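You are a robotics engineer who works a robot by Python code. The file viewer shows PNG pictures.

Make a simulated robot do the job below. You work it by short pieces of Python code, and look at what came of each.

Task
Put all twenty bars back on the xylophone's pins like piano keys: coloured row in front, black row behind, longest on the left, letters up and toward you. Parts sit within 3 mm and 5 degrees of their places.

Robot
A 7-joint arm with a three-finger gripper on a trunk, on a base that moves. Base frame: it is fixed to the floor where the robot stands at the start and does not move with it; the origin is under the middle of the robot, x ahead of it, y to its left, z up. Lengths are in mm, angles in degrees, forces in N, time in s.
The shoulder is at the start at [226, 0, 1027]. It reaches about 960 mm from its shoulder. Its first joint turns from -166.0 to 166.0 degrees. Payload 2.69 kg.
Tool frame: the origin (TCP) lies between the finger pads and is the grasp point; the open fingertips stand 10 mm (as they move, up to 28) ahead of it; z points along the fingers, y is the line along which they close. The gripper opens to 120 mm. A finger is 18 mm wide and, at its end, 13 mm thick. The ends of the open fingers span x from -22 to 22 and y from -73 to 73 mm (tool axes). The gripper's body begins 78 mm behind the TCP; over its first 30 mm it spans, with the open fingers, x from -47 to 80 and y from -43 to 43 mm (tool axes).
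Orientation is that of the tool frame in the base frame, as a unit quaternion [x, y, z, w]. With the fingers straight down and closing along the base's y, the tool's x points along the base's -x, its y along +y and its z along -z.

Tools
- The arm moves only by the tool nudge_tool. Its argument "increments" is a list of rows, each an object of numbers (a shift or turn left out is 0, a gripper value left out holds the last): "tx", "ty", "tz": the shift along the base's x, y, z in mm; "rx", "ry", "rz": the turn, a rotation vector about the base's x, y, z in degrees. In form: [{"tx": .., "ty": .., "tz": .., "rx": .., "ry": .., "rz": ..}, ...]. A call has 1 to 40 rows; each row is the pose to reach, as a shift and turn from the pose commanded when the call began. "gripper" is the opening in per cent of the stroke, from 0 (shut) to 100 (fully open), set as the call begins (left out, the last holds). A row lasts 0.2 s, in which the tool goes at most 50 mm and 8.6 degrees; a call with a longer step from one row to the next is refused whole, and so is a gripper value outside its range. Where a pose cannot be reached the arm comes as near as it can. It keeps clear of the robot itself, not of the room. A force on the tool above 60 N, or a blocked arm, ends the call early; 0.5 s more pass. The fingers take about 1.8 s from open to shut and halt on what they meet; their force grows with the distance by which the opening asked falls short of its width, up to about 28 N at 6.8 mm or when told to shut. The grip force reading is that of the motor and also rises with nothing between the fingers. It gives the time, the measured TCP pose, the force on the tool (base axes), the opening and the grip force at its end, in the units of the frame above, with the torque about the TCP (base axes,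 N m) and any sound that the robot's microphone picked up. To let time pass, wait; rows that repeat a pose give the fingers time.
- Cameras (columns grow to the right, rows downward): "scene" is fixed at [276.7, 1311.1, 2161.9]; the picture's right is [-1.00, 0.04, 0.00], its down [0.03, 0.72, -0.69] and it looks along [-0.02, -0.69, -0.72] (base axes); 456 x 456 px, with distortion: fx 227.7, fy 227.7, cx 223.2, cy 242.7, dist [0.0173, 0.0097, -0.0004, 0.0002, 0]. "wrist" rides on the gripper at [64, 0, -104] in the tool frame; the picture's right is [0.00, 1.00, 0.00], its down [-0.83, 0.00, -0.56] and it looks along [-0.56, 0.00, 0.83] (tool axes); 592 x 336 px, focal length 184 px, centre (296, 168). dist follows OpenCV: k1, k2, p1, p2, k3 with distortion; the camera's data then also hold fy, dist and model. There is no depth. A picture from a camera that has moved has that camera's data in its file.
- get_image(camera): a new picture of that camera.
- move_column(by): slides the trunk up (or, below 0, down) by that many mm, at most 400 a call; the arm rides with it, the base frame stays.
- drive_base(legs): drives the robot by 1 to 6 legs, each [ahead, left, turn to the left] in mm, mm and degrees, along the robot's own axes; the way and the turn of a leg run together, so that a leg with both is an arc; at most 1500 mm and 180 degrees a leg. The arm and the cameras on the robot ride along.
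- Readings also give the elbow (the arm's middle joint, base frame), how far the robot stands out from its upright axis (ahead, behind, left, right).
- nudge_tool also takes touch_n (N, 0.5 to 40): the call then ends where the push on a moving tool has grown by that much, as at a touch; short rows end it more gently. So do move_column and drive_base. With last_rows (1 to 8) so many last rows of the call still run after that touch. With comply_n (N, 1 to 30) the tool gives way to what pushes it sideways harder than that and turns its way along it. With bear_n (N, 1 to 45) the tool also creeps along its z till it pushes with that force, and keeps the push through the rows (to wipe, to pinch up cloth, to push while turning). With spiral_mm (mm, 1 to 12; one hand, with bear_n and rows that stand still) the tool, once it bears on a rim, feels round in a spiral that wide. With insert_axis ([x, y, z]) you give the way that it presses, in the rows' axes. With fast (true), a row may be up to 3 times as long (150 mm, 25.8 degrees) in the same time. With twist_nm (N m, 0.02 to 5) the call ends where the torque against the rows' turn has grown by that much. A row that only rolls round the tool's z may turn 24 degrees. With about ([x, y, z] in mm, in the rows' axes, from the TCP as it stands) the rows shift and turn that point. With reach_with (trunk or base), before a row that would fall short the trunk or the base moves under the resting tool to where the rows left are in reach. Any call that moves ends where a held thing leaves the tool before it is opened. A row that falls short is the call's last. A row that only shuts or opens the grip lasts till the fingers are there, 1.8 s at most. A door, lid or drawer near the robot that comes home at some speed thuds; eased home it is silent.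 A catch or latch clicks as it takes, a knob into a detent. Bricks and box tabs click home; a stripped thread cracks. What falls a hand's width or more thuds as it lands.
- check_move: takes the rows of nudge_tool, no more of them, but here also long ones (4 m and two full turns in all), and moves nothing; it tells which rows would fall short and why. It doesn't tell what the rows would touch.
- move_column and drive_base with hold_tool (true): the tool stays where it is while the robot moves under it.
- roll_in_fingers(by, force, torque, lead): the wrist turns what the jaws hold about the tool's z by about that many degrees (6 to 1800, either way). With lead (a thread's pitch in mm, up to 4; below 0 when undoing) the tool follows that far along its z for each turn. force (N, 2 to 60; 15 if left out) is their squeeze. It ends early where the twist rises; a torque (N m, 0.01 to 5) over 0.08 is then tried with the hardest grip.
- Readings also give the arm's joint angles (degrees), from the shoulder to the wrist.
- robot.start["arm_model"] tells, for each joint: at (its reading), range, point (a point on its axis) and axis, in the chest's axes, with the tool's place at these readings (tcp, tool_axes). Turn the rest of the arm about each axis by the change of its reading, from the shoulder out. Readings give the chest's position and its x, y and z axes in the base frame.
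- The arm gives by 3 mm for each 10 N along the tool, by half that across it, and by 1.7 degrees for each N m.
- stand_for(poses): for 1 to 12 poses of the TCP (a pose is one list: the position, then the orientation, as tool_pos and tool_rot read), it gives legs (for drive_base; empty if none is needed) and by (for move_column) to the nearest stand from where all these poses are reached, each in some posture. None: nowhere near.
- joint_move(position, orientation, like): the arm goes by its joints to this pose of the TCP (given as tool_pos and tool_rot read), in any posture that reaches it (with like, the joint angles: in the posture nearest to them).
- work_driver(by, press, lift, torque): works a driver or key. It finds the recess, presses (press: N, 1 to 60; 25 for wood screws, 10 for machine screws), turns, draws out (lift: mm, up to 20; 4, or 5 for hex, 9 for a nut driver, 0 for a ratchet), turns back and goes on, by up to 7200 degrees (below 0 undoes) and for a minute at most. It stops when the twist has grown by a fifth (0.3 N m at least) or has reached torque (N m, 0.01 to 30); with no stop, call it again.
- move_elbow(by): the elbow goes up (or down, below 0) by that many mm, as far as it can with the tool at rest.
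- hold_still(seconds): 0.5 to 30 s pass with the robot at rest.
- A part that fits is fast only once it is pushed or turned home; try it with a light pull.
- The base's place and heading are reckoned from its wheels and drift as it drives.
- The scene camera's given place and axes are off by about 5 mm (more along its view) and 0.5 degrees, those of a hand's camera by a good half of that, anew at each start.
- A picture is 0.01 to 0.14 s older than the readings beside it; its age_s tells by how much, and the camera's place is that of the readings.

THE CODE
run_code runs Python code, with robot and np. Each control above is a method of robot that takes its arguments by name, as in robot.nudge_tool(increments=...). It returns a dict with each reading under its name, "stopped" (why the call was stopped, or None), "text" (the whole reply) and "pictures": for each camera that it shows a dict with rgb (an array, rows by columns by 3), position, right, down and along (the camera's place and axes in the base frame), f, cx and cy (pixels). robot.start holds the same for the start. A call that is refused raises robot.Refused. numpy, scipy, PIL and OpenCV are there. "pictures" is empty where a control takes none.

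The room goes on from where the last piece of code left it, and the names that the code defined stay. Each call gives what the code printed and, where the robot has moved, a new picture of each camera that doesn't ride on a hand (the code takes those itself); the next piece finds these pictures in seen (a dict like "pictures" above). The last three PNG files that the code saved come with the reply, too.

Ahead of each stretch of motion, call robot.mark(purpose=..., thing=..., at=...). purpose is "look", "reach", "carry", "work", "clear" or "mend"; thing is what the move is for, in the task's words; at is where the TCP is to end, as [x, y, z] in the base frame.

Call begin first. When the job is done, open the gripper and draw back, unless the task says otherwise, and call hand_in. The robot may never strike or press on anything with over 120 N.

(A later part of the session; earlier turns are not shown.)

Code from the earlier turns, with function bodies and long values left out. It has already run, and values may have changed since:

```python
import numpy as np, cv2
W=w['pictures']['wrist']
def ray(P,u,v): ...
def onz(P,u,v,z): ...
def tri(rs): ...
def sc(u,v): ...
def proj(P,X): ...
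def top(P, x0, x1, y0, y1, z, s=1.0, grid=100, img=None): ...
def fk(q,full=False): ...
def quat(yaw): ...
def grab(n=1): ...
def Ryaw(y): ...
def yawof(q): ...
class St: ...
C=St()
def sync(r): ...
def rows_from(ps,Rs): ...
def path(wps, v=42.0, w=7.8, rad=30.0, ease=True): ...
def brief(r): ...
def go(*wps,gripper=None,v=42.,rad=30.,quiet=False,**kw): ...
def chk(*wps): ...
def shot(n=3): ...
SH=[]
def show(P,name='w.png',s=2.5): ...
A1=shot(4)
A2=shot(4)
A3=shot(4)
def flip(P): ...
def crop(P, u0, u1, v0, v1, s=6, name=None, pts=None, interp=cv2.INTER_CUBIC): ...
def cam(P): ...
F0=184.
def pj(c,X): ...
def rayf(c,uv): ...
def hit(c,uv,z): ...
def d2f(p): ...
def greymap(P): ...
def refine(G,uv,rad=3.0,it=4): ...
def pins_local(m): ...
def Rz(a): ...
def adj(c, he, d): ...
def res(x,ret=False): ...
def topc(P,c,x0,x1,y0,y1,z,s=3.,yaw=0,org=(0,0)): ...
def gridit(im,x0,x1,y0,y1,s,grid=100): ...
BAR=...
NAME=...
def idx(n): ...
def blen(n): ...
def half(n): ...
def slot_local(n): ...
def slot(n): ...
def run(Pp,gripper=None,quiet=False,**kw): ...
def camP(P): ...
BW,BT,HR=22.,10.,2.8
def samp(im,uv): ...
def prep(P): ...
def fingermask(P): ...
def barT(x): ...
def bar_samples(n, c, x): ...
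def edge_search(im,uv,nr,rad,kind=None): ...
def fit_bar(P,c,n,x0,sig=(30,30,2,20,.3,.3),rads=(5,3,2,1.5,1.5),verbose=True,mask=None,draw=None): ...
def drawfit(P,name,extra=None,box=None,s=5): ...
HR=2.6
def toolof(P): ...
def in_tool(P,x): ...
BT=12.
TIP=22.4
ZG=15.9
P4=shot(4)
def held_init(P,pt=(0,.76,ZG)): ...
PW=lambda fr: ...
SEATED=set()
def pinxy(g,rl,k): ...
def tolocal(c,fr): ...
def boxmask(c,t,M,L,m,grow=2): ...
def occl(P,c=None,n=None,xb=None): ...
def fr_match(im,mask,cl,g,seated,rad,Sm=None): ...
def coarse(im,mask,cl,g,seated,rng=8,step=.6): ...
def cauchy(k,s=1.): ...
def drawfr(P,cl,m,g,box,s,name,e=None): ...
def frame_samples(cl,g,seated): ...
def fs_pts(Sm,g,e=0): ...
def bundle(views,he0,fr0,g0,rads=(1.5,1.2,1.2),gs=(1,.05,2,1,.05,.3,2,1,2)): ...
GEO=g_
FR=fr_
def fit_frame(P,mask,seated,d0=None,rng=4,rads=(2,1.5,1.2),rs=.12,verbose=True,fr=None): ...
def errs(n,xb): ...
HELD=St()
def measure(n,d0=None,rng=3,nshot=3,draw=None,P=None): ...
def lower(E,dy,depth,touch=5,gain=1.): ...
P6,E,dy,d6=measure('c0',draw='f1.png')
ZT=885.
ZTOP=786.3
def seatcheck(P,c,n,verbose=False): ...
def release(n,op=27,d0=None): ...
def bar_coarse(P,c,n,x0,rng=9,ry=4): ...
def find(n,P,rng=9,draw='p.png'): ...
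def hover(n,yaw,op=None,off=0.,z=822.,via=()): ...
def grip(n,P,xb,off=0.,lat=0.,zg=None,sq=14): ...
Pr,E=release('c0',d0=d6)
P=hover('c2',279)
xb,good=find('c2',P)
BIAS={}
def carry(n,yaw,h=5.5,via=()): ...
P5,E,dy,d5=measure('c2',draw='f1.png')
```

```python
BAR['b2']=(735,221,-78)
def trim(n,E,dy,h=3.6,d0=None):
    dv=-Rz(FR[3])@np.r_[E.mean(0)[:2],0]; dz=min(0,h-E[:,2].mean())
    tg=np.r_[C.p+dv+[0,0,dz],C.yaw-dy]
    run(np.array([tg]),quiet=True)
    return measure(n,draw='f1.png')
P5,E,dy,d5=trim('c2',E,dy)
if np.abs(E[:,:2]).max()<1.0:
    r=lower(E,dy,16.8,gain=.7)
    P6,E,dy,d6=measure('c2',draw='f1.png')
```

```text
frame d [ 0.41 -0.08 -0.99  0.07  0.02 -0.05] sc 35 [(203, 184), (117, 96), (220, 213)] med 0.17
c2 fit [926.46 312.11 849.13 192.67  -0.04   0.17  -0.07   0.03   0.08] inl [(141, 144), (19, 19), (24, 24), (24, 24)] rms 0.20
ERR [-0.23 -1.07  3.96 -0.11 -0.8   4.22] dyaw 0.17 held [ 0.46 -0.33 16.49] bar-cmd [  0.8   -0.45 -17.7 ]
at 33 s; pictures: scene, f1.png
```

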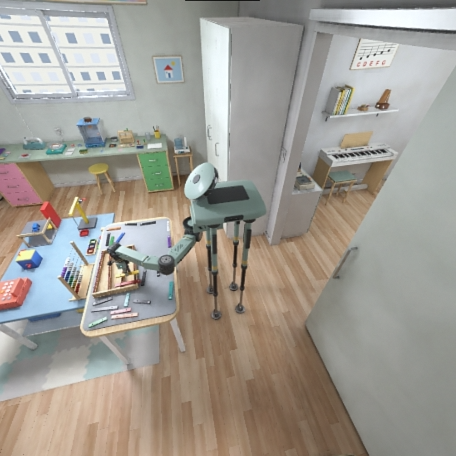

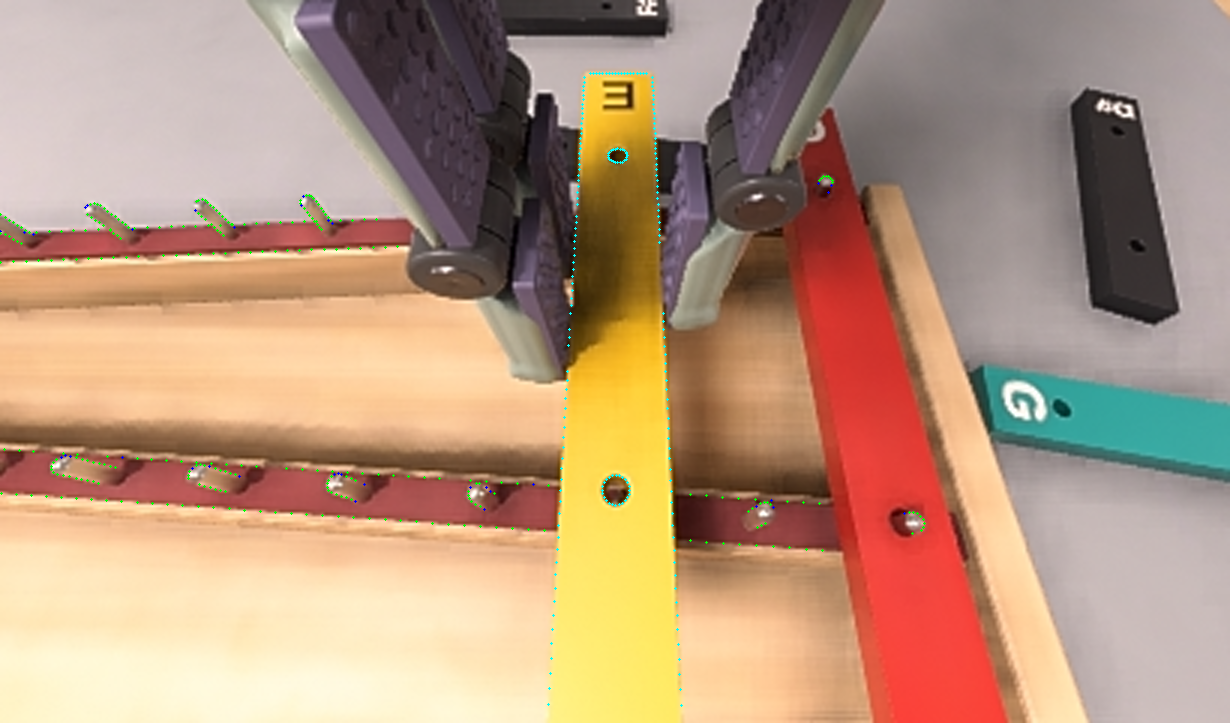

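```python
r=lower(E,dy,16.8,gain=.7,touch=6)
P6,E,dy,d6=measure('c2',draw='f1.png')
```

```text
t34.9 pos [926.1, 312.8, 846.6] yaw -167.1 F [-3.1, -2.0, 0.8] M [-0.06, 0.07, -0.01] w 21.9 gf 16.7 q [-62.6, 96.4, 87.9, 97.9, 83.2, 91.6, -38.5] elb [589.3, 438.1, 1071.0] stop None
frame d [ 0.87 -1.38 -0.27  0.03 -0.01 -0.  ] sc 35 [(175, 160), (106, 84), (199, 189)] med 0.18
c2 fit [926.73 313.32 828.3  192.63  -0.12   0.05  -0.02  -0.14   0.42] inl [(139, 144), (19, 19), (21, 22), (22, 24)] rms 0.24
ERR [  0.26   0.11 -16.78   0.38   0.32 -16.69] dyaw 0.14 held [ 0.05 -0.18 16.62] bar-cmd [  1.09   0.1  -17.64]
at 35 s; pictures: scene, f1.png
```

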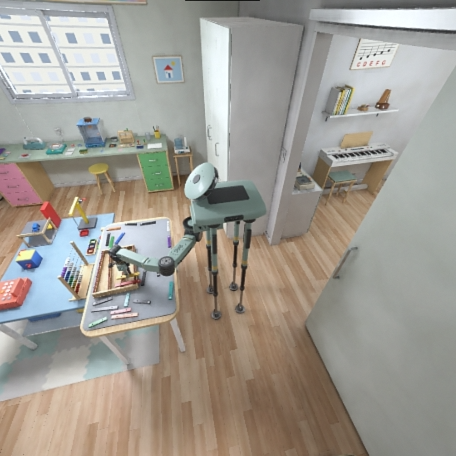

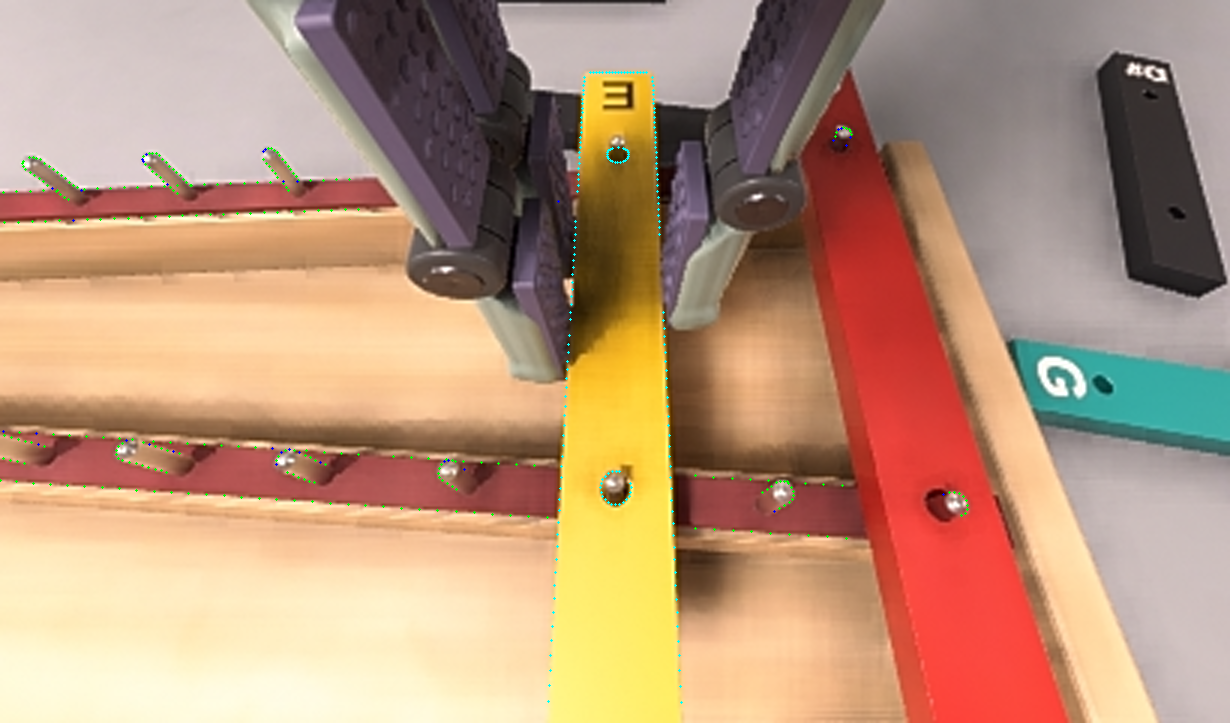

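```python
def upd(n,P,rng=6):
    c=camP(P); b=BAR[n]; x0,s=bar_coarse(P,c,n,(b[0],b[1],ZTOP,b[2]),rng=rng,ry=3)
    xb=fit_bar(P,c,n,x0,sig=(30,30,.7,20,.2,.2),rads=(3,2,1.5,1.5),mask=occl(P)); I=fit_bar.info
    if I['inl'].sum()>.8*I['ok'].sum() and (I['inl']&(I['kind']>=2)).sum()>=15: BAR[n]=tuple(float(v) for v in xb[[0,1,3]])
    else: print('not updated',n)
for n in ('c4','b6','c1','c7'): upd(n,SH[3])
upd('c11',P4); upd('b4',A3)
Pr,E=release('c2',d0=d6)
P=hover('c4',95)
xb,good=find('c4',P)
```

```text
c4 fit [614.74 421.92 785.55 -85.65   0.02  -0.01  -0.13   0.     0.05] inl [(114, 116), (0, 0), (24, 24), (24, 24)] rms 0.13
b6 fit [797.37 502.48 786.29  -8.06  -0.02   0.04  -0.09   0.12  -0.12] inl [(95, 97), (28, 29), (19, 24), (24, 24)] rms 0.25
c1 fit [ 886.81  600.9   785.99 -175.51    0.02   -0.05   -0.08   -0.01   -0.08] inl [(159, 159), (30, 30), (24, 24), (24, 24)] rms 0.14
c7 fit [ 919.96  567.92  786.31 -169.99   -0.03    0.03   -0.11    0.17   -0.15] inl [(104, 105), (19, 19), (19, 19), (24, 24)] rms 0.18
c11 fit [903.06 482.85 786.91  92.98   0.02  -0.1   -0.16   0.23  -0.  ] inl [(96, 96), (38, 38), (24, 24), (24, 24)] rms 0.15
b4 fit [828.17 301.94 786.44  93.56   0.05   0.01  -0.17   0.01  -0.11] inl [(95, 95), (31, 31), (24, 24), (21, 24)] rms 0.25
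frame d [ 1.48 -1.05  0.26  0.03 -0.02  0.05] sc 0 [(178, 165), (117, 96), (195, 187)] med 0.18
SEAT c2 [  0.43   0.1  -16.99   0.55   0.37 -16.83] dyaw 0.18 inl 212 / 221
t35.9 pos [927.2, 312.4, 845.4] yaw -167.3 F [0.7, -0.2, -0.4] M [0.02, -0.02, 0.04] w 32.5 gf 0.1 q [-62.8, 96.4, 87.8, 98.1, 83.4, 91.3, -38.6] elb [588.7, 436.7, 1068.3] stop None
t39.5 pos [616.2, 421.2, 822.8] yaw 94.1 F [-0.2, -0.1, -0.3] M [-0.01, 0.0, -0.03] w 32.5 gf 0.0 q [-118.0, 89.9, 84.6, 132.1, 86.6, 94.0, 81.3] elb [256.2, 412.9, 1030.1] stop None
c4 fit [615.08 420.58 786.39 -85.64  -0.01  -0.03  -0.09  -0.02   0.05] inl [(139, 140), (37, 37), (24, 24), (24, 24)] rms 0.15
score 38 good True in tool [-0.52 -0.18 35.09]
at 39 s; pictures: scene, p.png
```

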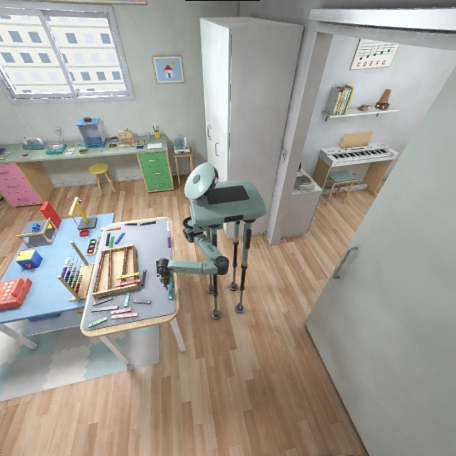

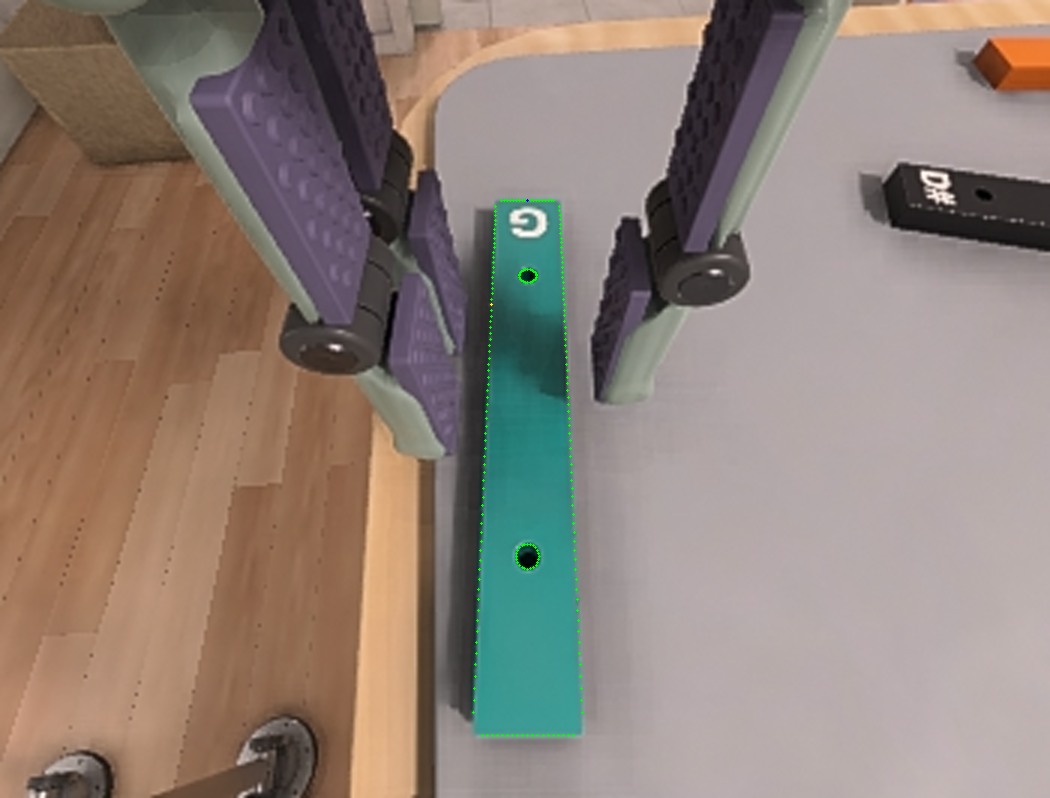

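```python
crop(P,200,330,130,336,5,'c1.png'); crop(SH[3],60,240,140,336,5,'c2.png'); 
crop(W,200,420,150,230,6,'c3.png');
```

```text
at 39 s; pictures: c1.png, c2.png, c3.png
```

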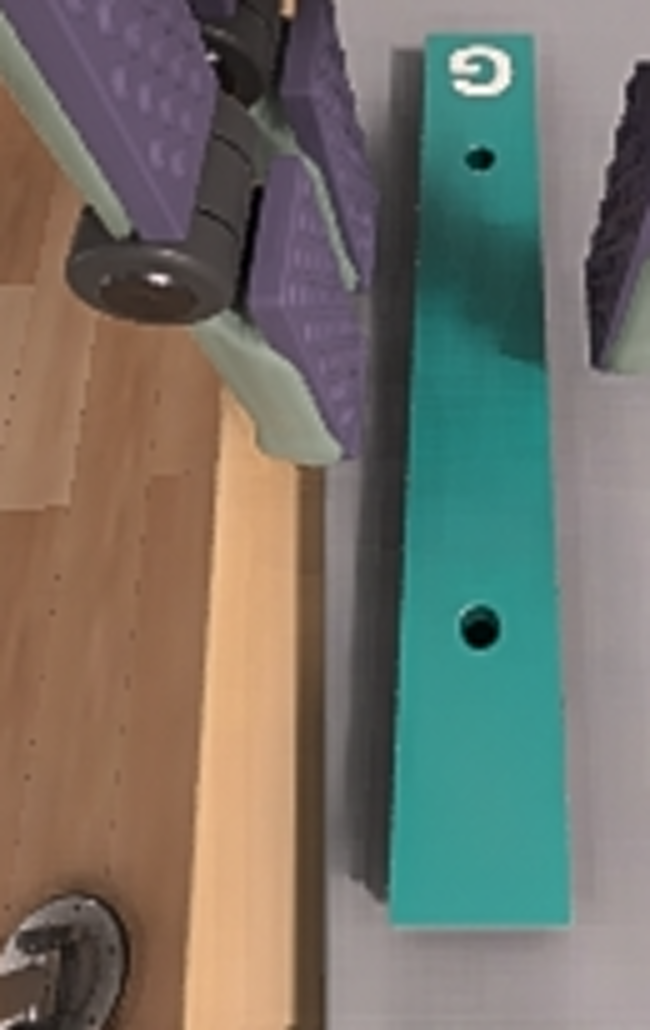

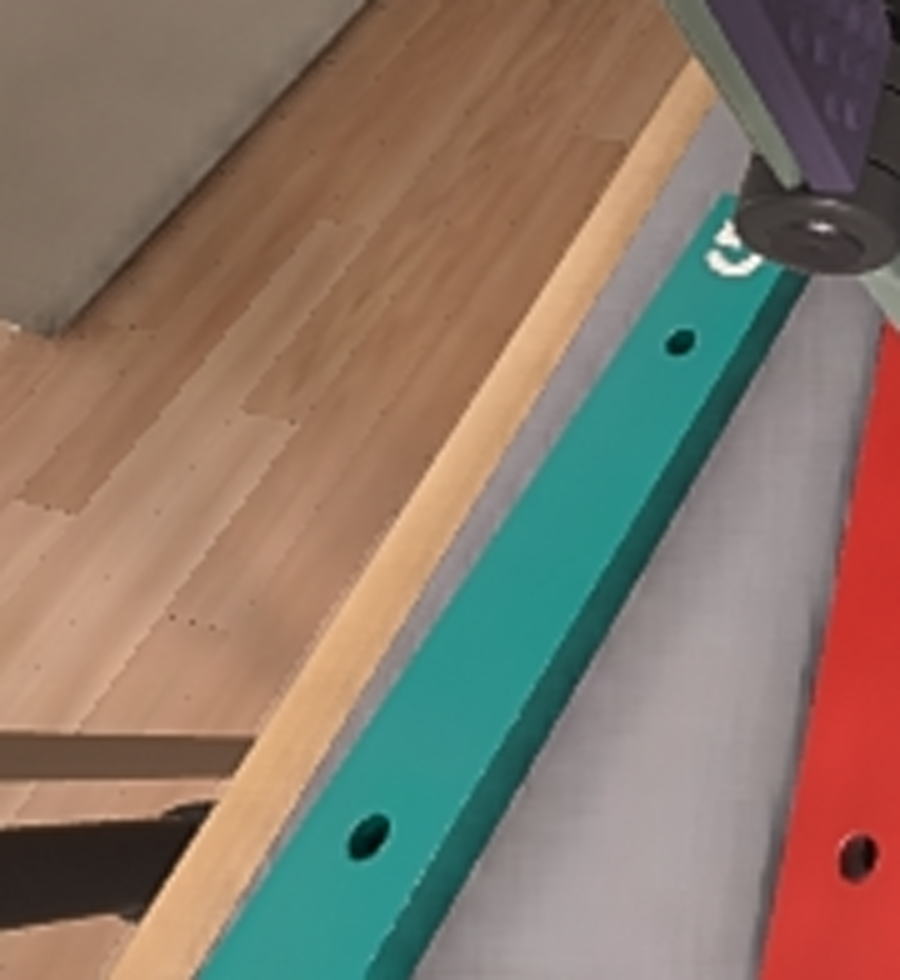

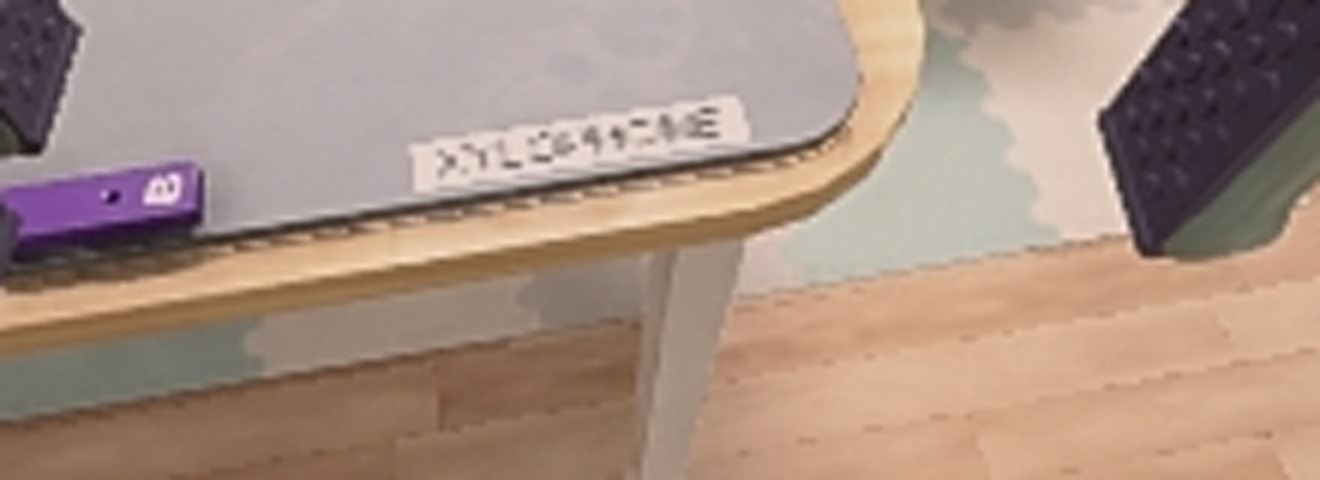

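```python
BIAS[1]=np.array([-1.0,-.2,1.5]); BIAS[0]=np.array([-1.0,-.2,1.5])
def nbrs(n): return [m for m in SEATED if m[0]==n[0] and abs(idx(m)-idx(n))<1.1]
def place(n,yaw,via=()):
    carry(n,yaw,via=via)
    P,E,dy,d=measure(n,draw='f1.png')
    k=int(round((C.yaw-FR[3])/180))%2
    BIAS[k]=BIAS[k]-.4*(Rz(FR[3])@(E.mean(0)-[0,0,5.5]))
    return finish(n,E,dy)
def finish(n,E,dy):
    for it in range(3):
        ok=(abs(fit_frame.e)<.6).sum()>120 and np.median(abs(fit_frame.e))<.3 and fit_bar.info['inl'].sum()>.8*fit_bar.info['ok'].sum()
        if not ok or np.abs(E[:,:2]).max()>6 or abs(E[0,2]-E[1,2])>2: raise RuntimeError('check the fit')
        if np.abs(E[:,:2]).max()<(1.5 if it==0 else 1.3): break
        P,E,dy,d=trim(n,E,dy)
    depth=16.8 if not nbrs(n) else 16.8-(TIP-HELD.pt[2])-0.8
    r=lower(E,dy,depth,gain=.75,touch=7)
    P,E,dy,d=measure(n,draw='f1.png')
    good=(not r['stopped'] or E[:,2].max()<-7) and E[:,2].max()<-5 and np.abs(E[:,:2]).max()<1.4
    return good,d
Q=grip('c4',P,xb)
good,d6=place('c4',192)
print(good)
```

```text
t41.6 pos [615.5, 422.7, 804.7] yaw 94.3 F [0.0, -0.4, 0.0] M [-0.03, 0.01, 0.03] w 22.1 gf 16.2 q [-118.1, 88.7, 87.4, 132.0, 89.4, 92.7, 81.6] elb [253.7, 414.0, 1023.6] stop None
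c4 fit [615.48 421.71 786.76  94.26   0.06  -0.01  -0.1   -0.     0.05] inl [(112, 113), (38, 38), (24, 24), (24, 24)] rms 0.17
held [ 1.5  -0.11 15.99]
t45.5 pos [937.8, 249.7, 869.4] yaw -167.5 F [0.1, 0.5, 0.4] M [0.01, 0.0, 0.03] w 22.1 gf 16.5 q [-57.1, 108.8, 94.6, 100.1, 72.2, 82.4, -43.8] elb [614.7, 408.2, 1140.5] stop None
frame d [ 1.43 -0.35 -1.5  -0.02 -0.02 -0.05] sc 33 [(216, 195), (139, 113), (227, 209)] med 0.20
c4 fit [939.54 250.83 851.07 192.49  -0.     0.15  -0.11  -0.03   0.11] inl [(119, 121), (38, 38), (24, 24), (21, 24)] rms 0.21
ERR [-0.63  0.4   5.93 -0.71  0.4   6.14] dyaw -0.00 held [ 1.58 -0.15 16.01] bar-cmd [  1.68   0.87 -16.95]
t47.4 pos [938.0, 249.1, 846.2] yaw -167.6 F [-1.3, -0.7, -0.5] M [0.02, 0.04, -0.02] w 22.1 gf 16.8 q [-56.5, 107.2, 96.6, 100.5, 74.1, 80.7, -44.4] elb [617.1, 407.8, 1131.2] stop None
frame d [ 0.46  1.06 -0.72  0.03  0.01 -0.03] sc 34 [(220, 197), (136, 106), (208, 196)] med 0.18
c4 fit [940.54 250.08 828.44 192.39  -0.04   0.27  -0.09  -0.06   0.25] inl [(119, 124), (36, 38), (18, 19), (17, 24)] rms 0.20
ERR [  0.21  -0.46 -16.79   0.14  -0.61 -16.41] dyaw -0.10 held [ 1.53 -0.3  15.8 ] bar-cmd [  2.12   0.31 -16.76]
True
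at 47 s; pictures: scene, f1.png
```

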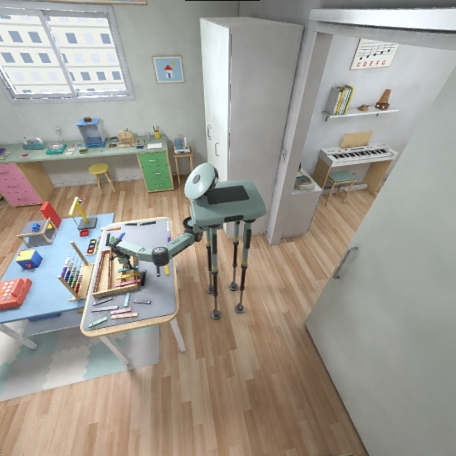

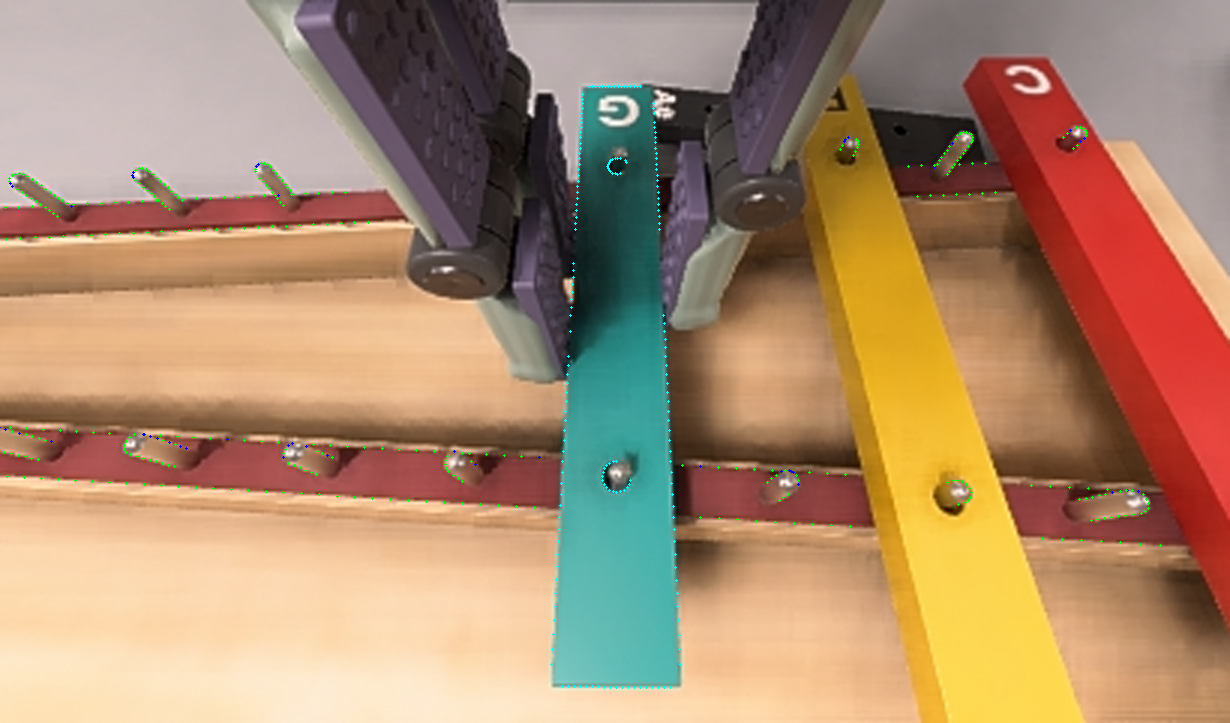

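```python
Pr,E=release('c4',d0=d6)
P=hover('c9',286)
xb,good=find('c9',P)
assert good
upd('b2',P)
Q=grip('c9',P,xb)
good,d6=place('c9',192)
print(good)
```

```text
frame d [ 0.52  1.05 -0.72  0.04  0.01 -0.04] sc 0 [(223, 195), (145, 123), (207, 197)] med 0.18
SEAT c4 [  0.31  -0.57 -16.63   0.23  -0.64 -16.07] dyaw -0.06 inl 214 / 220
t47.9 pos [938.0, 249.0, 846.1] yaw -167.6 F [0.3, 0.8, -0.9] M [-0.03, 0.02, 0.04] w 32.2 gf 0.0 q [-56.5, 107.2, 96.6, 100.5, 74.0, 80.7, -44.4] elb [617.1, 407.8, 1131.2] stop None
would fall short: row 14, 15, 16 (row 14: joint 4 at its end (1 is at the shoulder); short by 7.0 mm and 2.0 degrees; the last pose is in reach with the trunk moved by -100.0 mm; with reach_with the robot looks for a place from which the rows are in reach)
Traceback (most recent call last):
  File "code34", line 3, in <module>
    P=hover('c9',286)
  File "code27", line 38, in hover
    if 'every row' not in t: print(t); raise RuntimeError('reach')
                                       ^^^^^^^^^^^^^^^^^^^^^^^^^^^
RuntimeError: reach
at 48 s; pictures: scene
```

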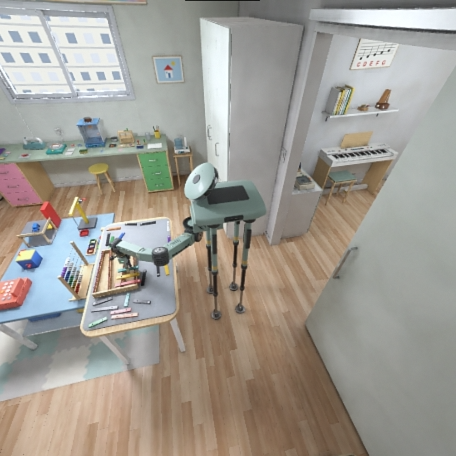

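```python
def chk2(*wps):
    W_=np.array(wps,float); prev=np.r_[C.p,C.yaw]; rows=[]
    for w_ in W_:
        k=int(np.ceil(max(abs(w_[3]-prev[3])/45,1)))
        for j in range(1,k+1): rows.append(prev+(w_-prev)*j/k)
        prev=w_
    rows=np.array(rows)
    return robot.check_move(increments=rows_from(rows[:,:3],[Ryaw(y) for y in rows[:,3]]))['text']
def plan(n,y1,y2):
    b=BAR[n]; y1=b[2]+180*np.round((y1-b[2])/180); s=slot(n)
    return [(b[0],b[1],880,y1),(b[0],b[1],802,y1),(b[0],b[1],890,y1),(s[0],s[1],893,y2),(s[0],s[1],844,y2),(s[0],s[1],885,y2)]
up=(C.p[0],C.p[1],885,C.yaw)
for n,y in (('b2',102),('b4',273),('b6',172)): print(n,slot(n),chk2(up,*plan(n,y,192.5)))
```

```text
b2 [1108.68  304.29  833.04] every row is in reach
b4 [1122.53  241.8   833.04] every row is in reach
b6 [1143.29  148.07  833.04] every row is in reach
at 48 s; pictures: scene
```

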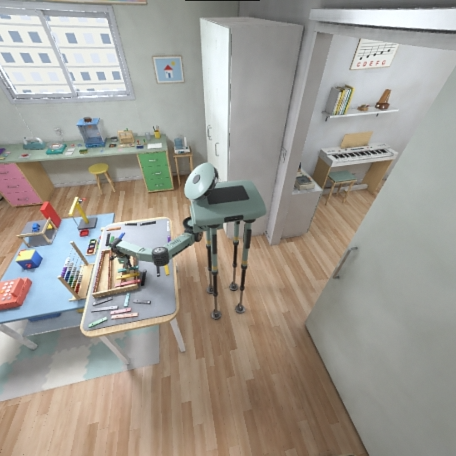

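```python
print('abacus',tri([rayf(camP(A1),d2f((752,226))),rayf(camP(A2),d2f((851,181))),rayf(camP(A3),d2f((1000,177)))]))
P=hover('b2',102)
xb,good=find('b2',P)
```

```text
abacus (array([1397.11,  160.03,  748.21]), [2.27, 1.16, 1.26])
t51.3 pos [734.2, 219.5, 821.7] yaw 101.9 F [1.0, 0.4, 0.8] M [-0.01, 0.01, 0.01] w 32.2 gf 0.0 q [-82.2, 98.3, 87.2, 140.4, 82.6, 85.7, 29.8] elb [469.8, 463.5, 1081.3] stop None
b2 fit [735.64 221.96 786.44 -77.94  -0.01  -0.02  -0.1    0.04  -0.04] inl [(129, 135), (38, 38), (24, 24), (23, 24)] rms 0.22
score 34 good True in tool [-0.47 -2.75 34.18]
at 51 s; pictures: scene, p.png
```

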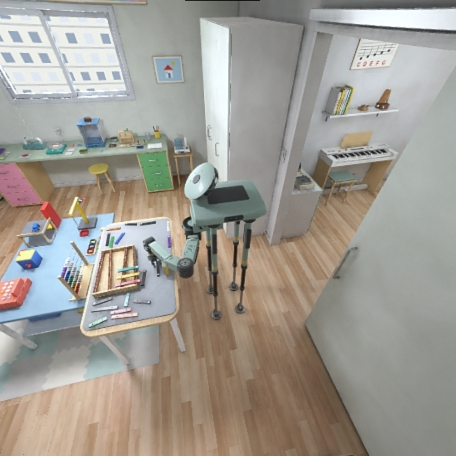

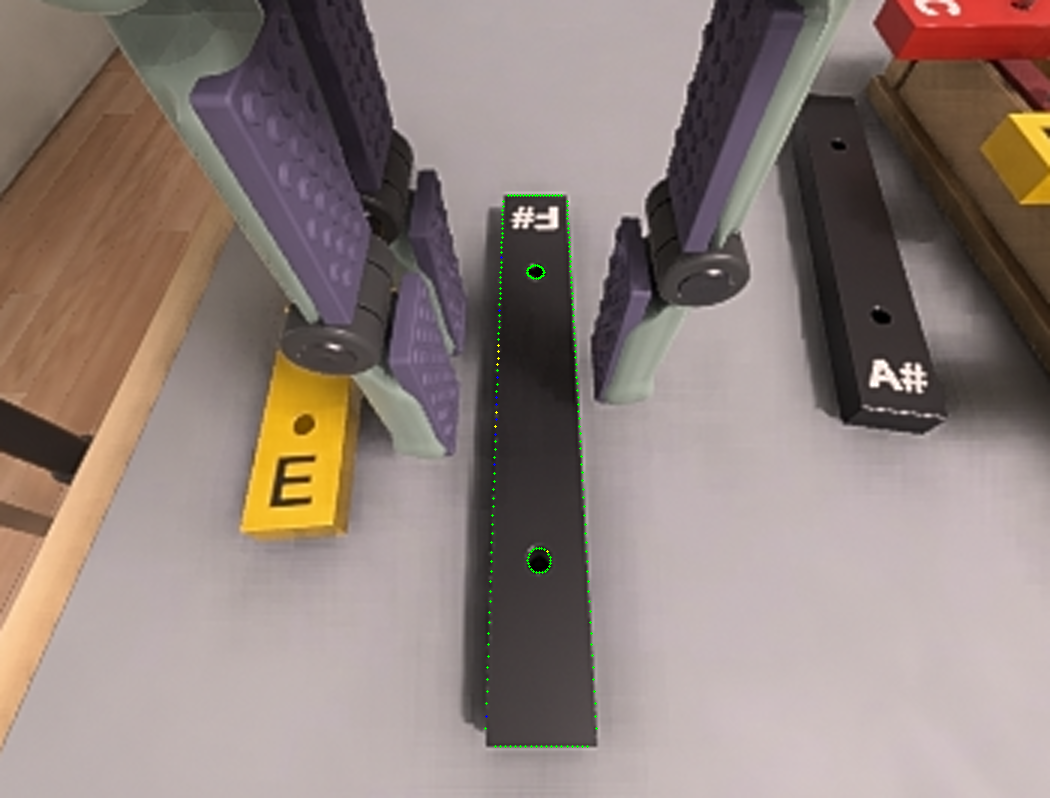

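```python
upd('b4',P)
Q=grip('b2',P,xb)
good,d6=place('b2',192)
print(good)
```

```text
b4 fit [827.03 303.7  786.4   93.67   0.02  -0.07  -0.21  -0.05  -0.09] inl [(106, 107), (28, 32), (24, 24), (24, 24)] rms 0.16
t53.5 pos [737.4, 221.7, 805.0] yaw 101.9 F [0.5, 0.2, -1.3] M [0.0, -0.01, 0.02] w 22.1 gf 16.8 q [-81.8, 97.3, 90.3, 140.1, 85.6, 84.5, 29.8] elb [473.5, 464.8, 1071.1] stop None
b2 fit [736.08 221.03 787.41 101.71   0.06   0.32  -0.08  -0.08   0.04] inl [(104, 106), (38, 38), (23, 24), (24, 24)] rms 0.21
held [ 1.18 -0.11 16.93]
t57.1 pos [1108.6, 303.7, 869.6] yaw -167.5 F [0.3, -1.1, -0.4] M [0.01, 0.01, -0.01] w 22.1 gf 16.8 q [-28.2, 100.8, 100.0, 43.5, 75.5, 91.3, -17.3] elb [745.9, 298.7, 1088.1] stop None
frame d [ 0.41 -0.89 -1.06  0.09  0.02 -0.13] sc 33 [(273, 240), (157, 106), (359, 346)] med 0.21
b2 fit [1110.77  304.01  851.12  192.4    -0.04    0.24   -0.13   -0.11    0.25] inl [(122, 126), (38, 38), (19, 24), (21, 24)] rms 0.22
ERR [ 1.94 -0.65  5.91  1.57 -0.79  6.26] dyaw -0.10 held [ 1.26 -0.47 17.04] bar-cmd [  3.92   0.38 -17.63]
frame d [ 2.06 -0.69  0.67  0.11  0.03 -0.02] sc 34 [(260, 230), (148, 107), (357, 349)] med 0.21
b2 fit [1107.99  305.26  848.57  192.35   -0.05    0.29   -0.13   -0.1     0.2 ] inl [(123, 128), (38, 38), (20, 24), (21, 24)] rms 0.22
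ERR [-0.49  1.22  3.32 -0.86  1.01  3.74] dyaw -0.15 held [ 1.22 -0.4  16.97] bar-cmd [  3.01   1.32 -17.7 ]
t59.4 pos [1106.0, 303.6, 847.3] yaw -167.5 F [0.8, 0.7, -1.1] M [-0.02, 0.02, -0.03] w 22.1 gf 16.5 q [-29.3, 99.4, 100.5, 45.6, 76.1, 89.4, -18.2] elb [744.6, 306.3, 1080.4] stop None
frame d [ 0.96  0.19 -0.36  0.05  0.03 -0.03] sc 33 [(260, 227), (137, 102), (356, 339)] med 0.20
b2 fit [1108.59  304.47  830.26  192.29    0.07   -0.33   -0.14   -0.1     0.31] inl [(127, 128), (27, 38), (20, 24), (11, 18)] rms 0.26
ERR [ -0.2    0.33 -14.54  -0.58   0.04 -15.01] dyaw -0.20 held [ 1.23 -0.33 16.35] bar-cmd [  2.94   1.23 -15.68]
True
at 59 s; pictures: scene, f1.png
```

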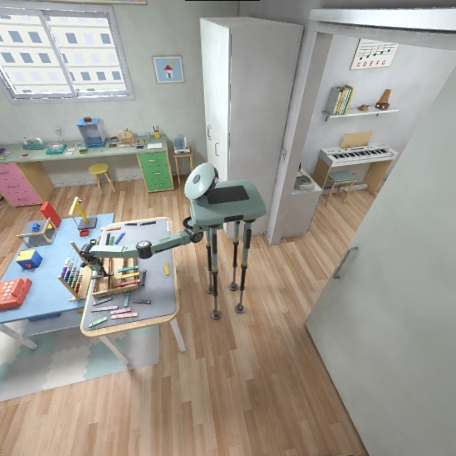

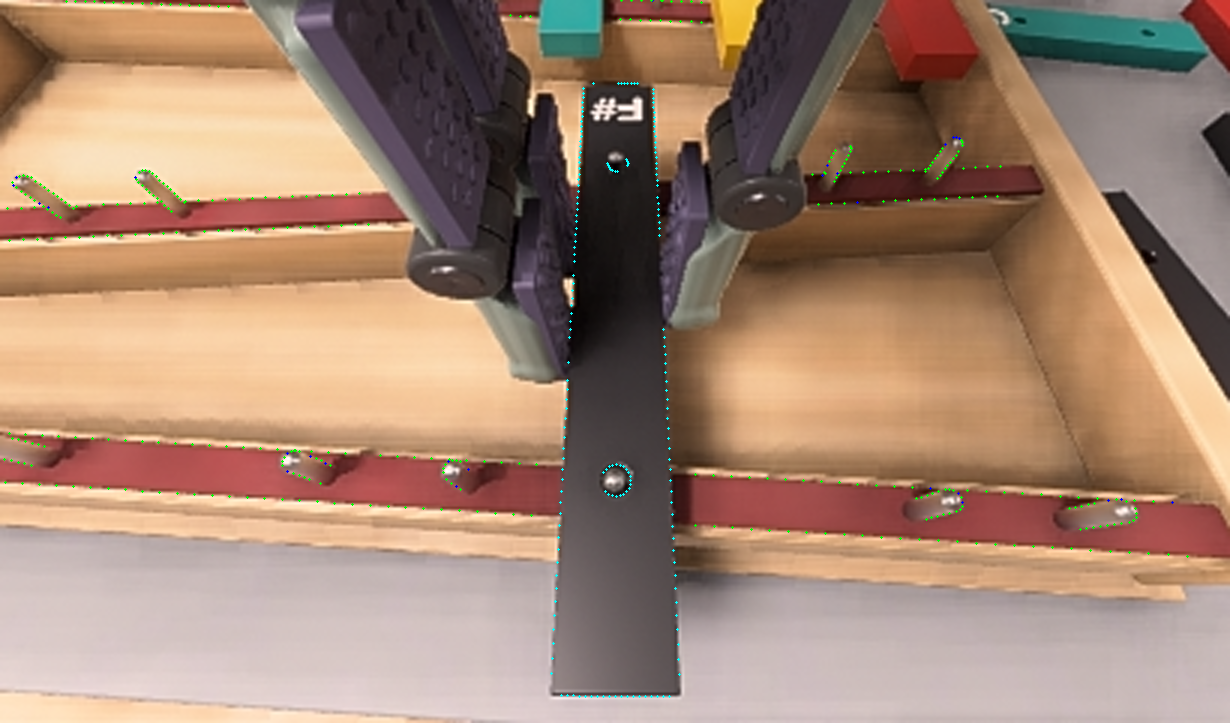

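```python
Pr,E=release('b2',d0=d6)
b=BAR['b4']; s=slot('b4'); dr=np.array([np.cos(np.radians(12.5)),np.sin(np.radians(12.5))])
pl=s[:2]-35*dr
print(chk2((C.p[0],C.p[1],885,C.yaw),(829.7,268,880,93.6),(829.7,268,802,93.6),(805,268,890,93.6),(pl[0],pl[1],893,12.5),(pl[0],pl[1],844,12.5)))
P=hover('b4',93.6,off=-35,z=826)
xb,good=find('b4',P)
```

```text
frame d [ 1.46 -1.31 -1.62  0.1   0.04 -0.04] sc 0 [(257, 220), (152, 111), (364, 353)] med 0.21
SEAT b2 [ -0.35  -0.28 -16.6   -0.72  -0.54 -16.97] dyaw -0.18 inl 221 / 228
t60.2 pos [1106.2, 302.2, 846.3] yaw -167.5 F [0.2, 0.7, 0.8] M [-0.03, 0.0, 0.0] w 32.3 gf 0.1 q [-29.3, 99.4, 100.5, 45.8, 76.1, 89.4, -18.3] elb [744.6, 306.3, 1080.4] stop None
would fall short: row 8, 9 (row 8: joint 2, 7 at its end (1 is at the shoulder); short by 9.0 mm and 26.0 degrees; another posture of the arm reaches the last pose; with reach_with the robot looks for a place from which the rows are in reach)
t63.8 pos [828.2, 268.8, 827.8] yaw 93.6 F [0.0, -0.1, 0.2] M [-0.01, -0.02, -0.02] w 32.3 gf 0.0 q [-73.8, 99.6, 89.8, 120.9, 81.7, 85.5, 49.3] elb [521.9, 453.8, 1089.0] stop None
b4 fit [828.39 299.99 788.53  93.57   0.01   0.13  -0.18   0.29  -0.42] inl [(108, 110), (38, 38), (10, 21), (21, 24)] rms 0.27
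score 27 good True in tool [-31.66  -1.94  38.3 ]
at 64 s; pictures: scene, p.png
```

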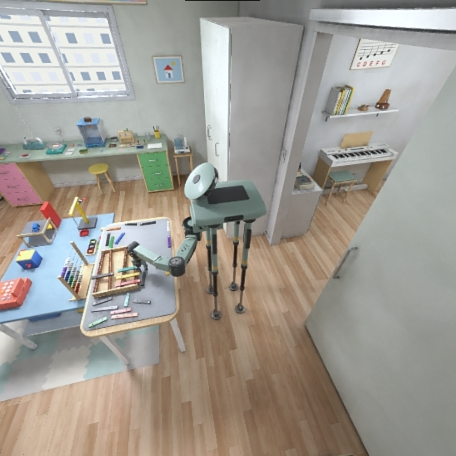

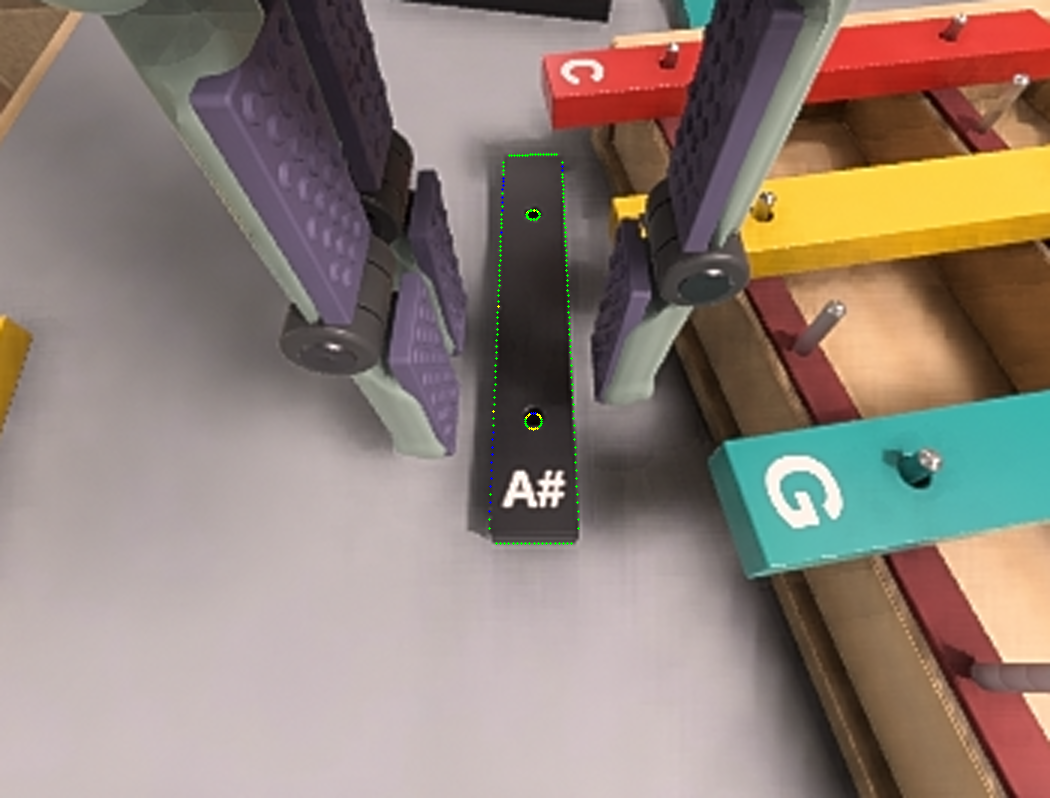

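```python
def bar_samples(n,c,x):
    t,M=barT(x); cl=M.T@(c[0]-t); L=blen(n); out=[]
    def zs(w):
        if w<=0: return [0]
        if w<2.2 or n[0]=='b': return [-BT]
        return [0]
    for sy in (-1,1):
        for a in np.arange(-L/2+3,L/2-2,2.):
            d=np.linalg.norm(cl-[a,sy*BW/2,0])
            for z in zs((sy*cl[1]-BW/2)/d*BT/d*F0): out.append((a,sy*BW/2,z,0,sy,0))
    for sx in (-1,1):
        for b in np.arange(-BW/2+2,BW/2-1.5,1.):
            d=np.linalg.norm(cl-[sx*L/2,b,0])
            for z in zs((sx*cl[0]-L/2)/d*BT/d*F0): out.append((sx*L/2,b,z,sx,0,1))
        for th in np.arange(0,360,15):
            cx,sy=np.cos(np.radians(th)),np.sin(np.radians(th))
            out.append((sx*half(n)+HR*cx,HR*sy,0,-cx,-sy,2 if sx<0 else 3))
    return np.array(out)
xb,good=find('b4',P)
def chkpath(*segs):
    p0,y0=C.p.copy(),C.yaw; allr=[]
    for wps in segs:
        Pp=path(wps,rad=34); allr.append(Pp); C.p=Pp[-1,:3]; C.yaw=Pp[-1,3]
    C.p,C.yaw=p0,y0; A=np.vstack(allr)
    return robot.check_move(increments=rows_from(A[:,:3],[Ryaw(y) for y in A[:,3]]))['text']
print(chkpath([(829.7,268,802,93.6)],[(829.7,268,812,93.6),(805,267,820,93.6),(805,267,890,93.6),(pl[0],pl[1],893,12.5),(pl[0],pl[1],868,12.5)],[(pl[0],pl[1],845,12.5)]))
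```

```text
b4 fit [828.29 301.9  786.88  93.6    0.02   0.01  -0.07  -0.18  -0.09] inl [(108, 110), (38, 38), (24, 24), (24, 24)] rms 0.21
score 29 good True in tool [-33.56  -1.98  39.95]
every row is in reach
at 64 s; pictures: scene, p.png
```

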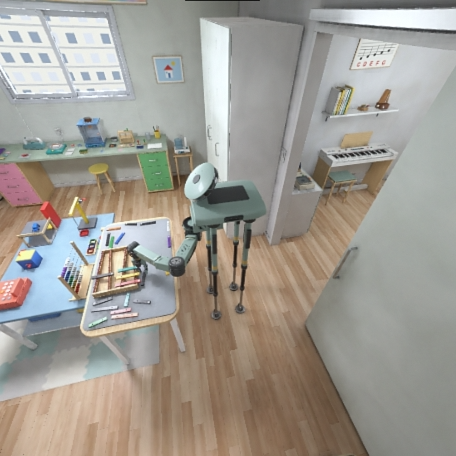

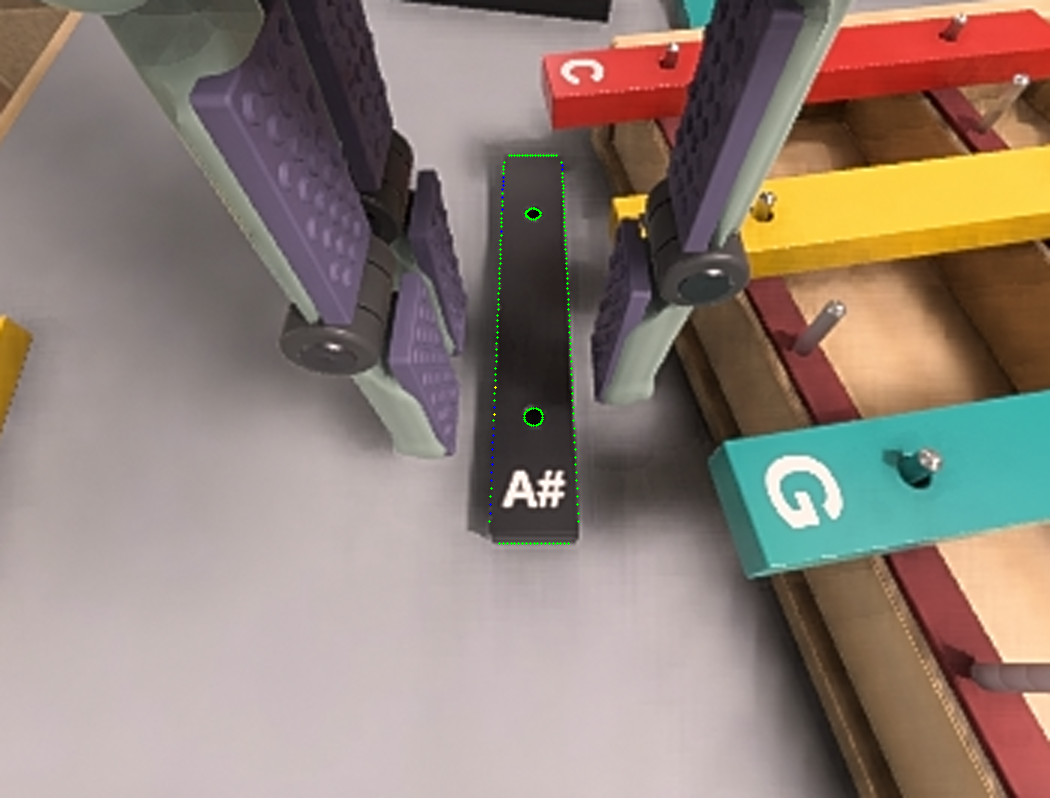

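```python
def carry(n,yaw,h=5.5,via=(),pre=None):
    s=slot(n); yaw=FR[3]+180*np.round((yaw-FR[3])/180)
    Mt=Ryaw(yaw).as_matrix(); p=s+[0,0,h+BT]-Mt@HELD.pt+BIAS.get(int(round((yaw-FR[3])/180))%2,np.zeros(3))
    p0=C.p.copy(); A=np.zeros((0,4))
    if pre is not None:
        A=np.array([np.r_[p0+q,C.yaw] for q in np.array(pre,float)]); C.p=A[-1,:3].copy()
    wp=[(C.p[0],C.p[1],ZT+5,C.yaw),*via,(p[0],p[1],ZT+8,yaw),(p[0],p[1],p[2],yaw)]
    A=np.vstack([A,path(wp,rad=34)]); C.p=p0
    t=robot.check_move(increments=rows_from(A[:,:3],[Ryaw(y) for y in A[:,3]]))['text']
    if 'every row' not in t: print(t); raise RuntimeError('reach')
    robot.mark(purpose="carry",thing=NAME[n],at=[float(p[0]),float(p[1]),float(p[2]-h-14)])
    r=run(A)
    if r['stopped']: raise RuntimeError('stopped')
def place(n,yaw,via=(),pre=None):
    carry(n,yaw,via=via,pre=pre)
    P,E,dy,d=measure(n,draw='f1.png')
    k=int(round((C.yaw-FR[3])/180))%2
    BIAS[k]=BIAS[k]-.4*(Rz(FR[3])@(E.mean(0)-[0,0,5.5]))
    return finish(n,E,dy)
def turn_about_bar(dy):
    # TCP shift that keeps the bar's middle in place when the hand turns by -dy
    v=C.R.as_matrix()@np.r_[HELD.pt[:2],0]; return v-Rz(-dy)@v
def trim(n,E,dy,h=3.6,d0=None):
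    dv=-Rz(FR[3])@np.r_[E.mean(0)[:2],0]*.85+turn_about_bar(dy); dz=min(0,h-E[:,2].mean())
    run(np.array([np.r_[C.p+dv+[0,0,dz],C.yaw-dy]]),quiet=True)
    return measure(n,draw='f1.png')
def lower(E,dy,depth,touch=5,gain=1.):
    dv=-gain*Rz(FR[3])@np.r_[E.mean(0)[:2],0]+turn_about_bar(gain*dy); h=E[:,2].mean(); p0=C.p+dv; yw=C.yaw-gain*dy
    zs=[]
    if h>3.5: zs.append(h-2.8)
    zs+=list(np.arange(h-0.5,h+depth-1,4.))+[h+depth]
    return run(np.array([[p0[0],p0[1],p0[2]-z,yw] for z in zs]),touch_n=touch)
Q=grip('b4',P,xb,off=-33,zg=15.4)
BIAS[0]=np.array([-1.5,0,1.2])
carry('b4',12,pre=[(-3,0,6),(-15,-1,12),(-25,-1.5,24)])
P5,E,dy,d5=measure('b4',draw='f1.png')
```

```text
t65.9 pos [831.3, 269.8, 804.0] yaw 93.2 F [0.5, -0.8, -0.1] M [0.0, 0.01, 0.03] w 21.9 gf 17.0 q [-73.3, 98.0, 92.9, 120.7, 84.6, 83.8, 49.6] elb [525.1, 458.7, 1078.6] stop None
b4 fit [829.15 302.22 787.93  93.31  -0.07   0.21  -0.17  -0.01  -0.1 ] inl [(81, 88), (29, 30), (24, 24), (24, 24)] rms 0.18
held [-32.61  -0.24  14.98]
t69.7 pos [1091.1, 235.3, 867.4] yaw 12.3 F [-0.2, -0.4, -1.1] M [-0.01, 0.01, 0.01] w 21.9 gf 16.3 q [-31.4, 97.0, 89.2, 59.5, 84.6, 94.2, 149.0] elb [737.9, 316.0, 1074.0] stop None
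frame d [ 0.34 -1.44 -0.11  0.07  0.01 -0.04] sc 35 [(146, 129), (74, 58), (225, 209)] med 0.20
b4 fit [1121.55  242.13  849.83   12.51   -0.09    0.46   -0.11    0.13   -0.07] inl [(98, 105), (37, 38), (18, 24), (24, 24)] rms 0.24
ERR [-1.06  0.51  5.09 -1.44  0.52  4.49] dyaw 0.01 held [-32.76  -0.13  14.96] bar-cmd [ 32.41   7.15 -16.89]
at 70 s; pictures: scene, f1.png
```

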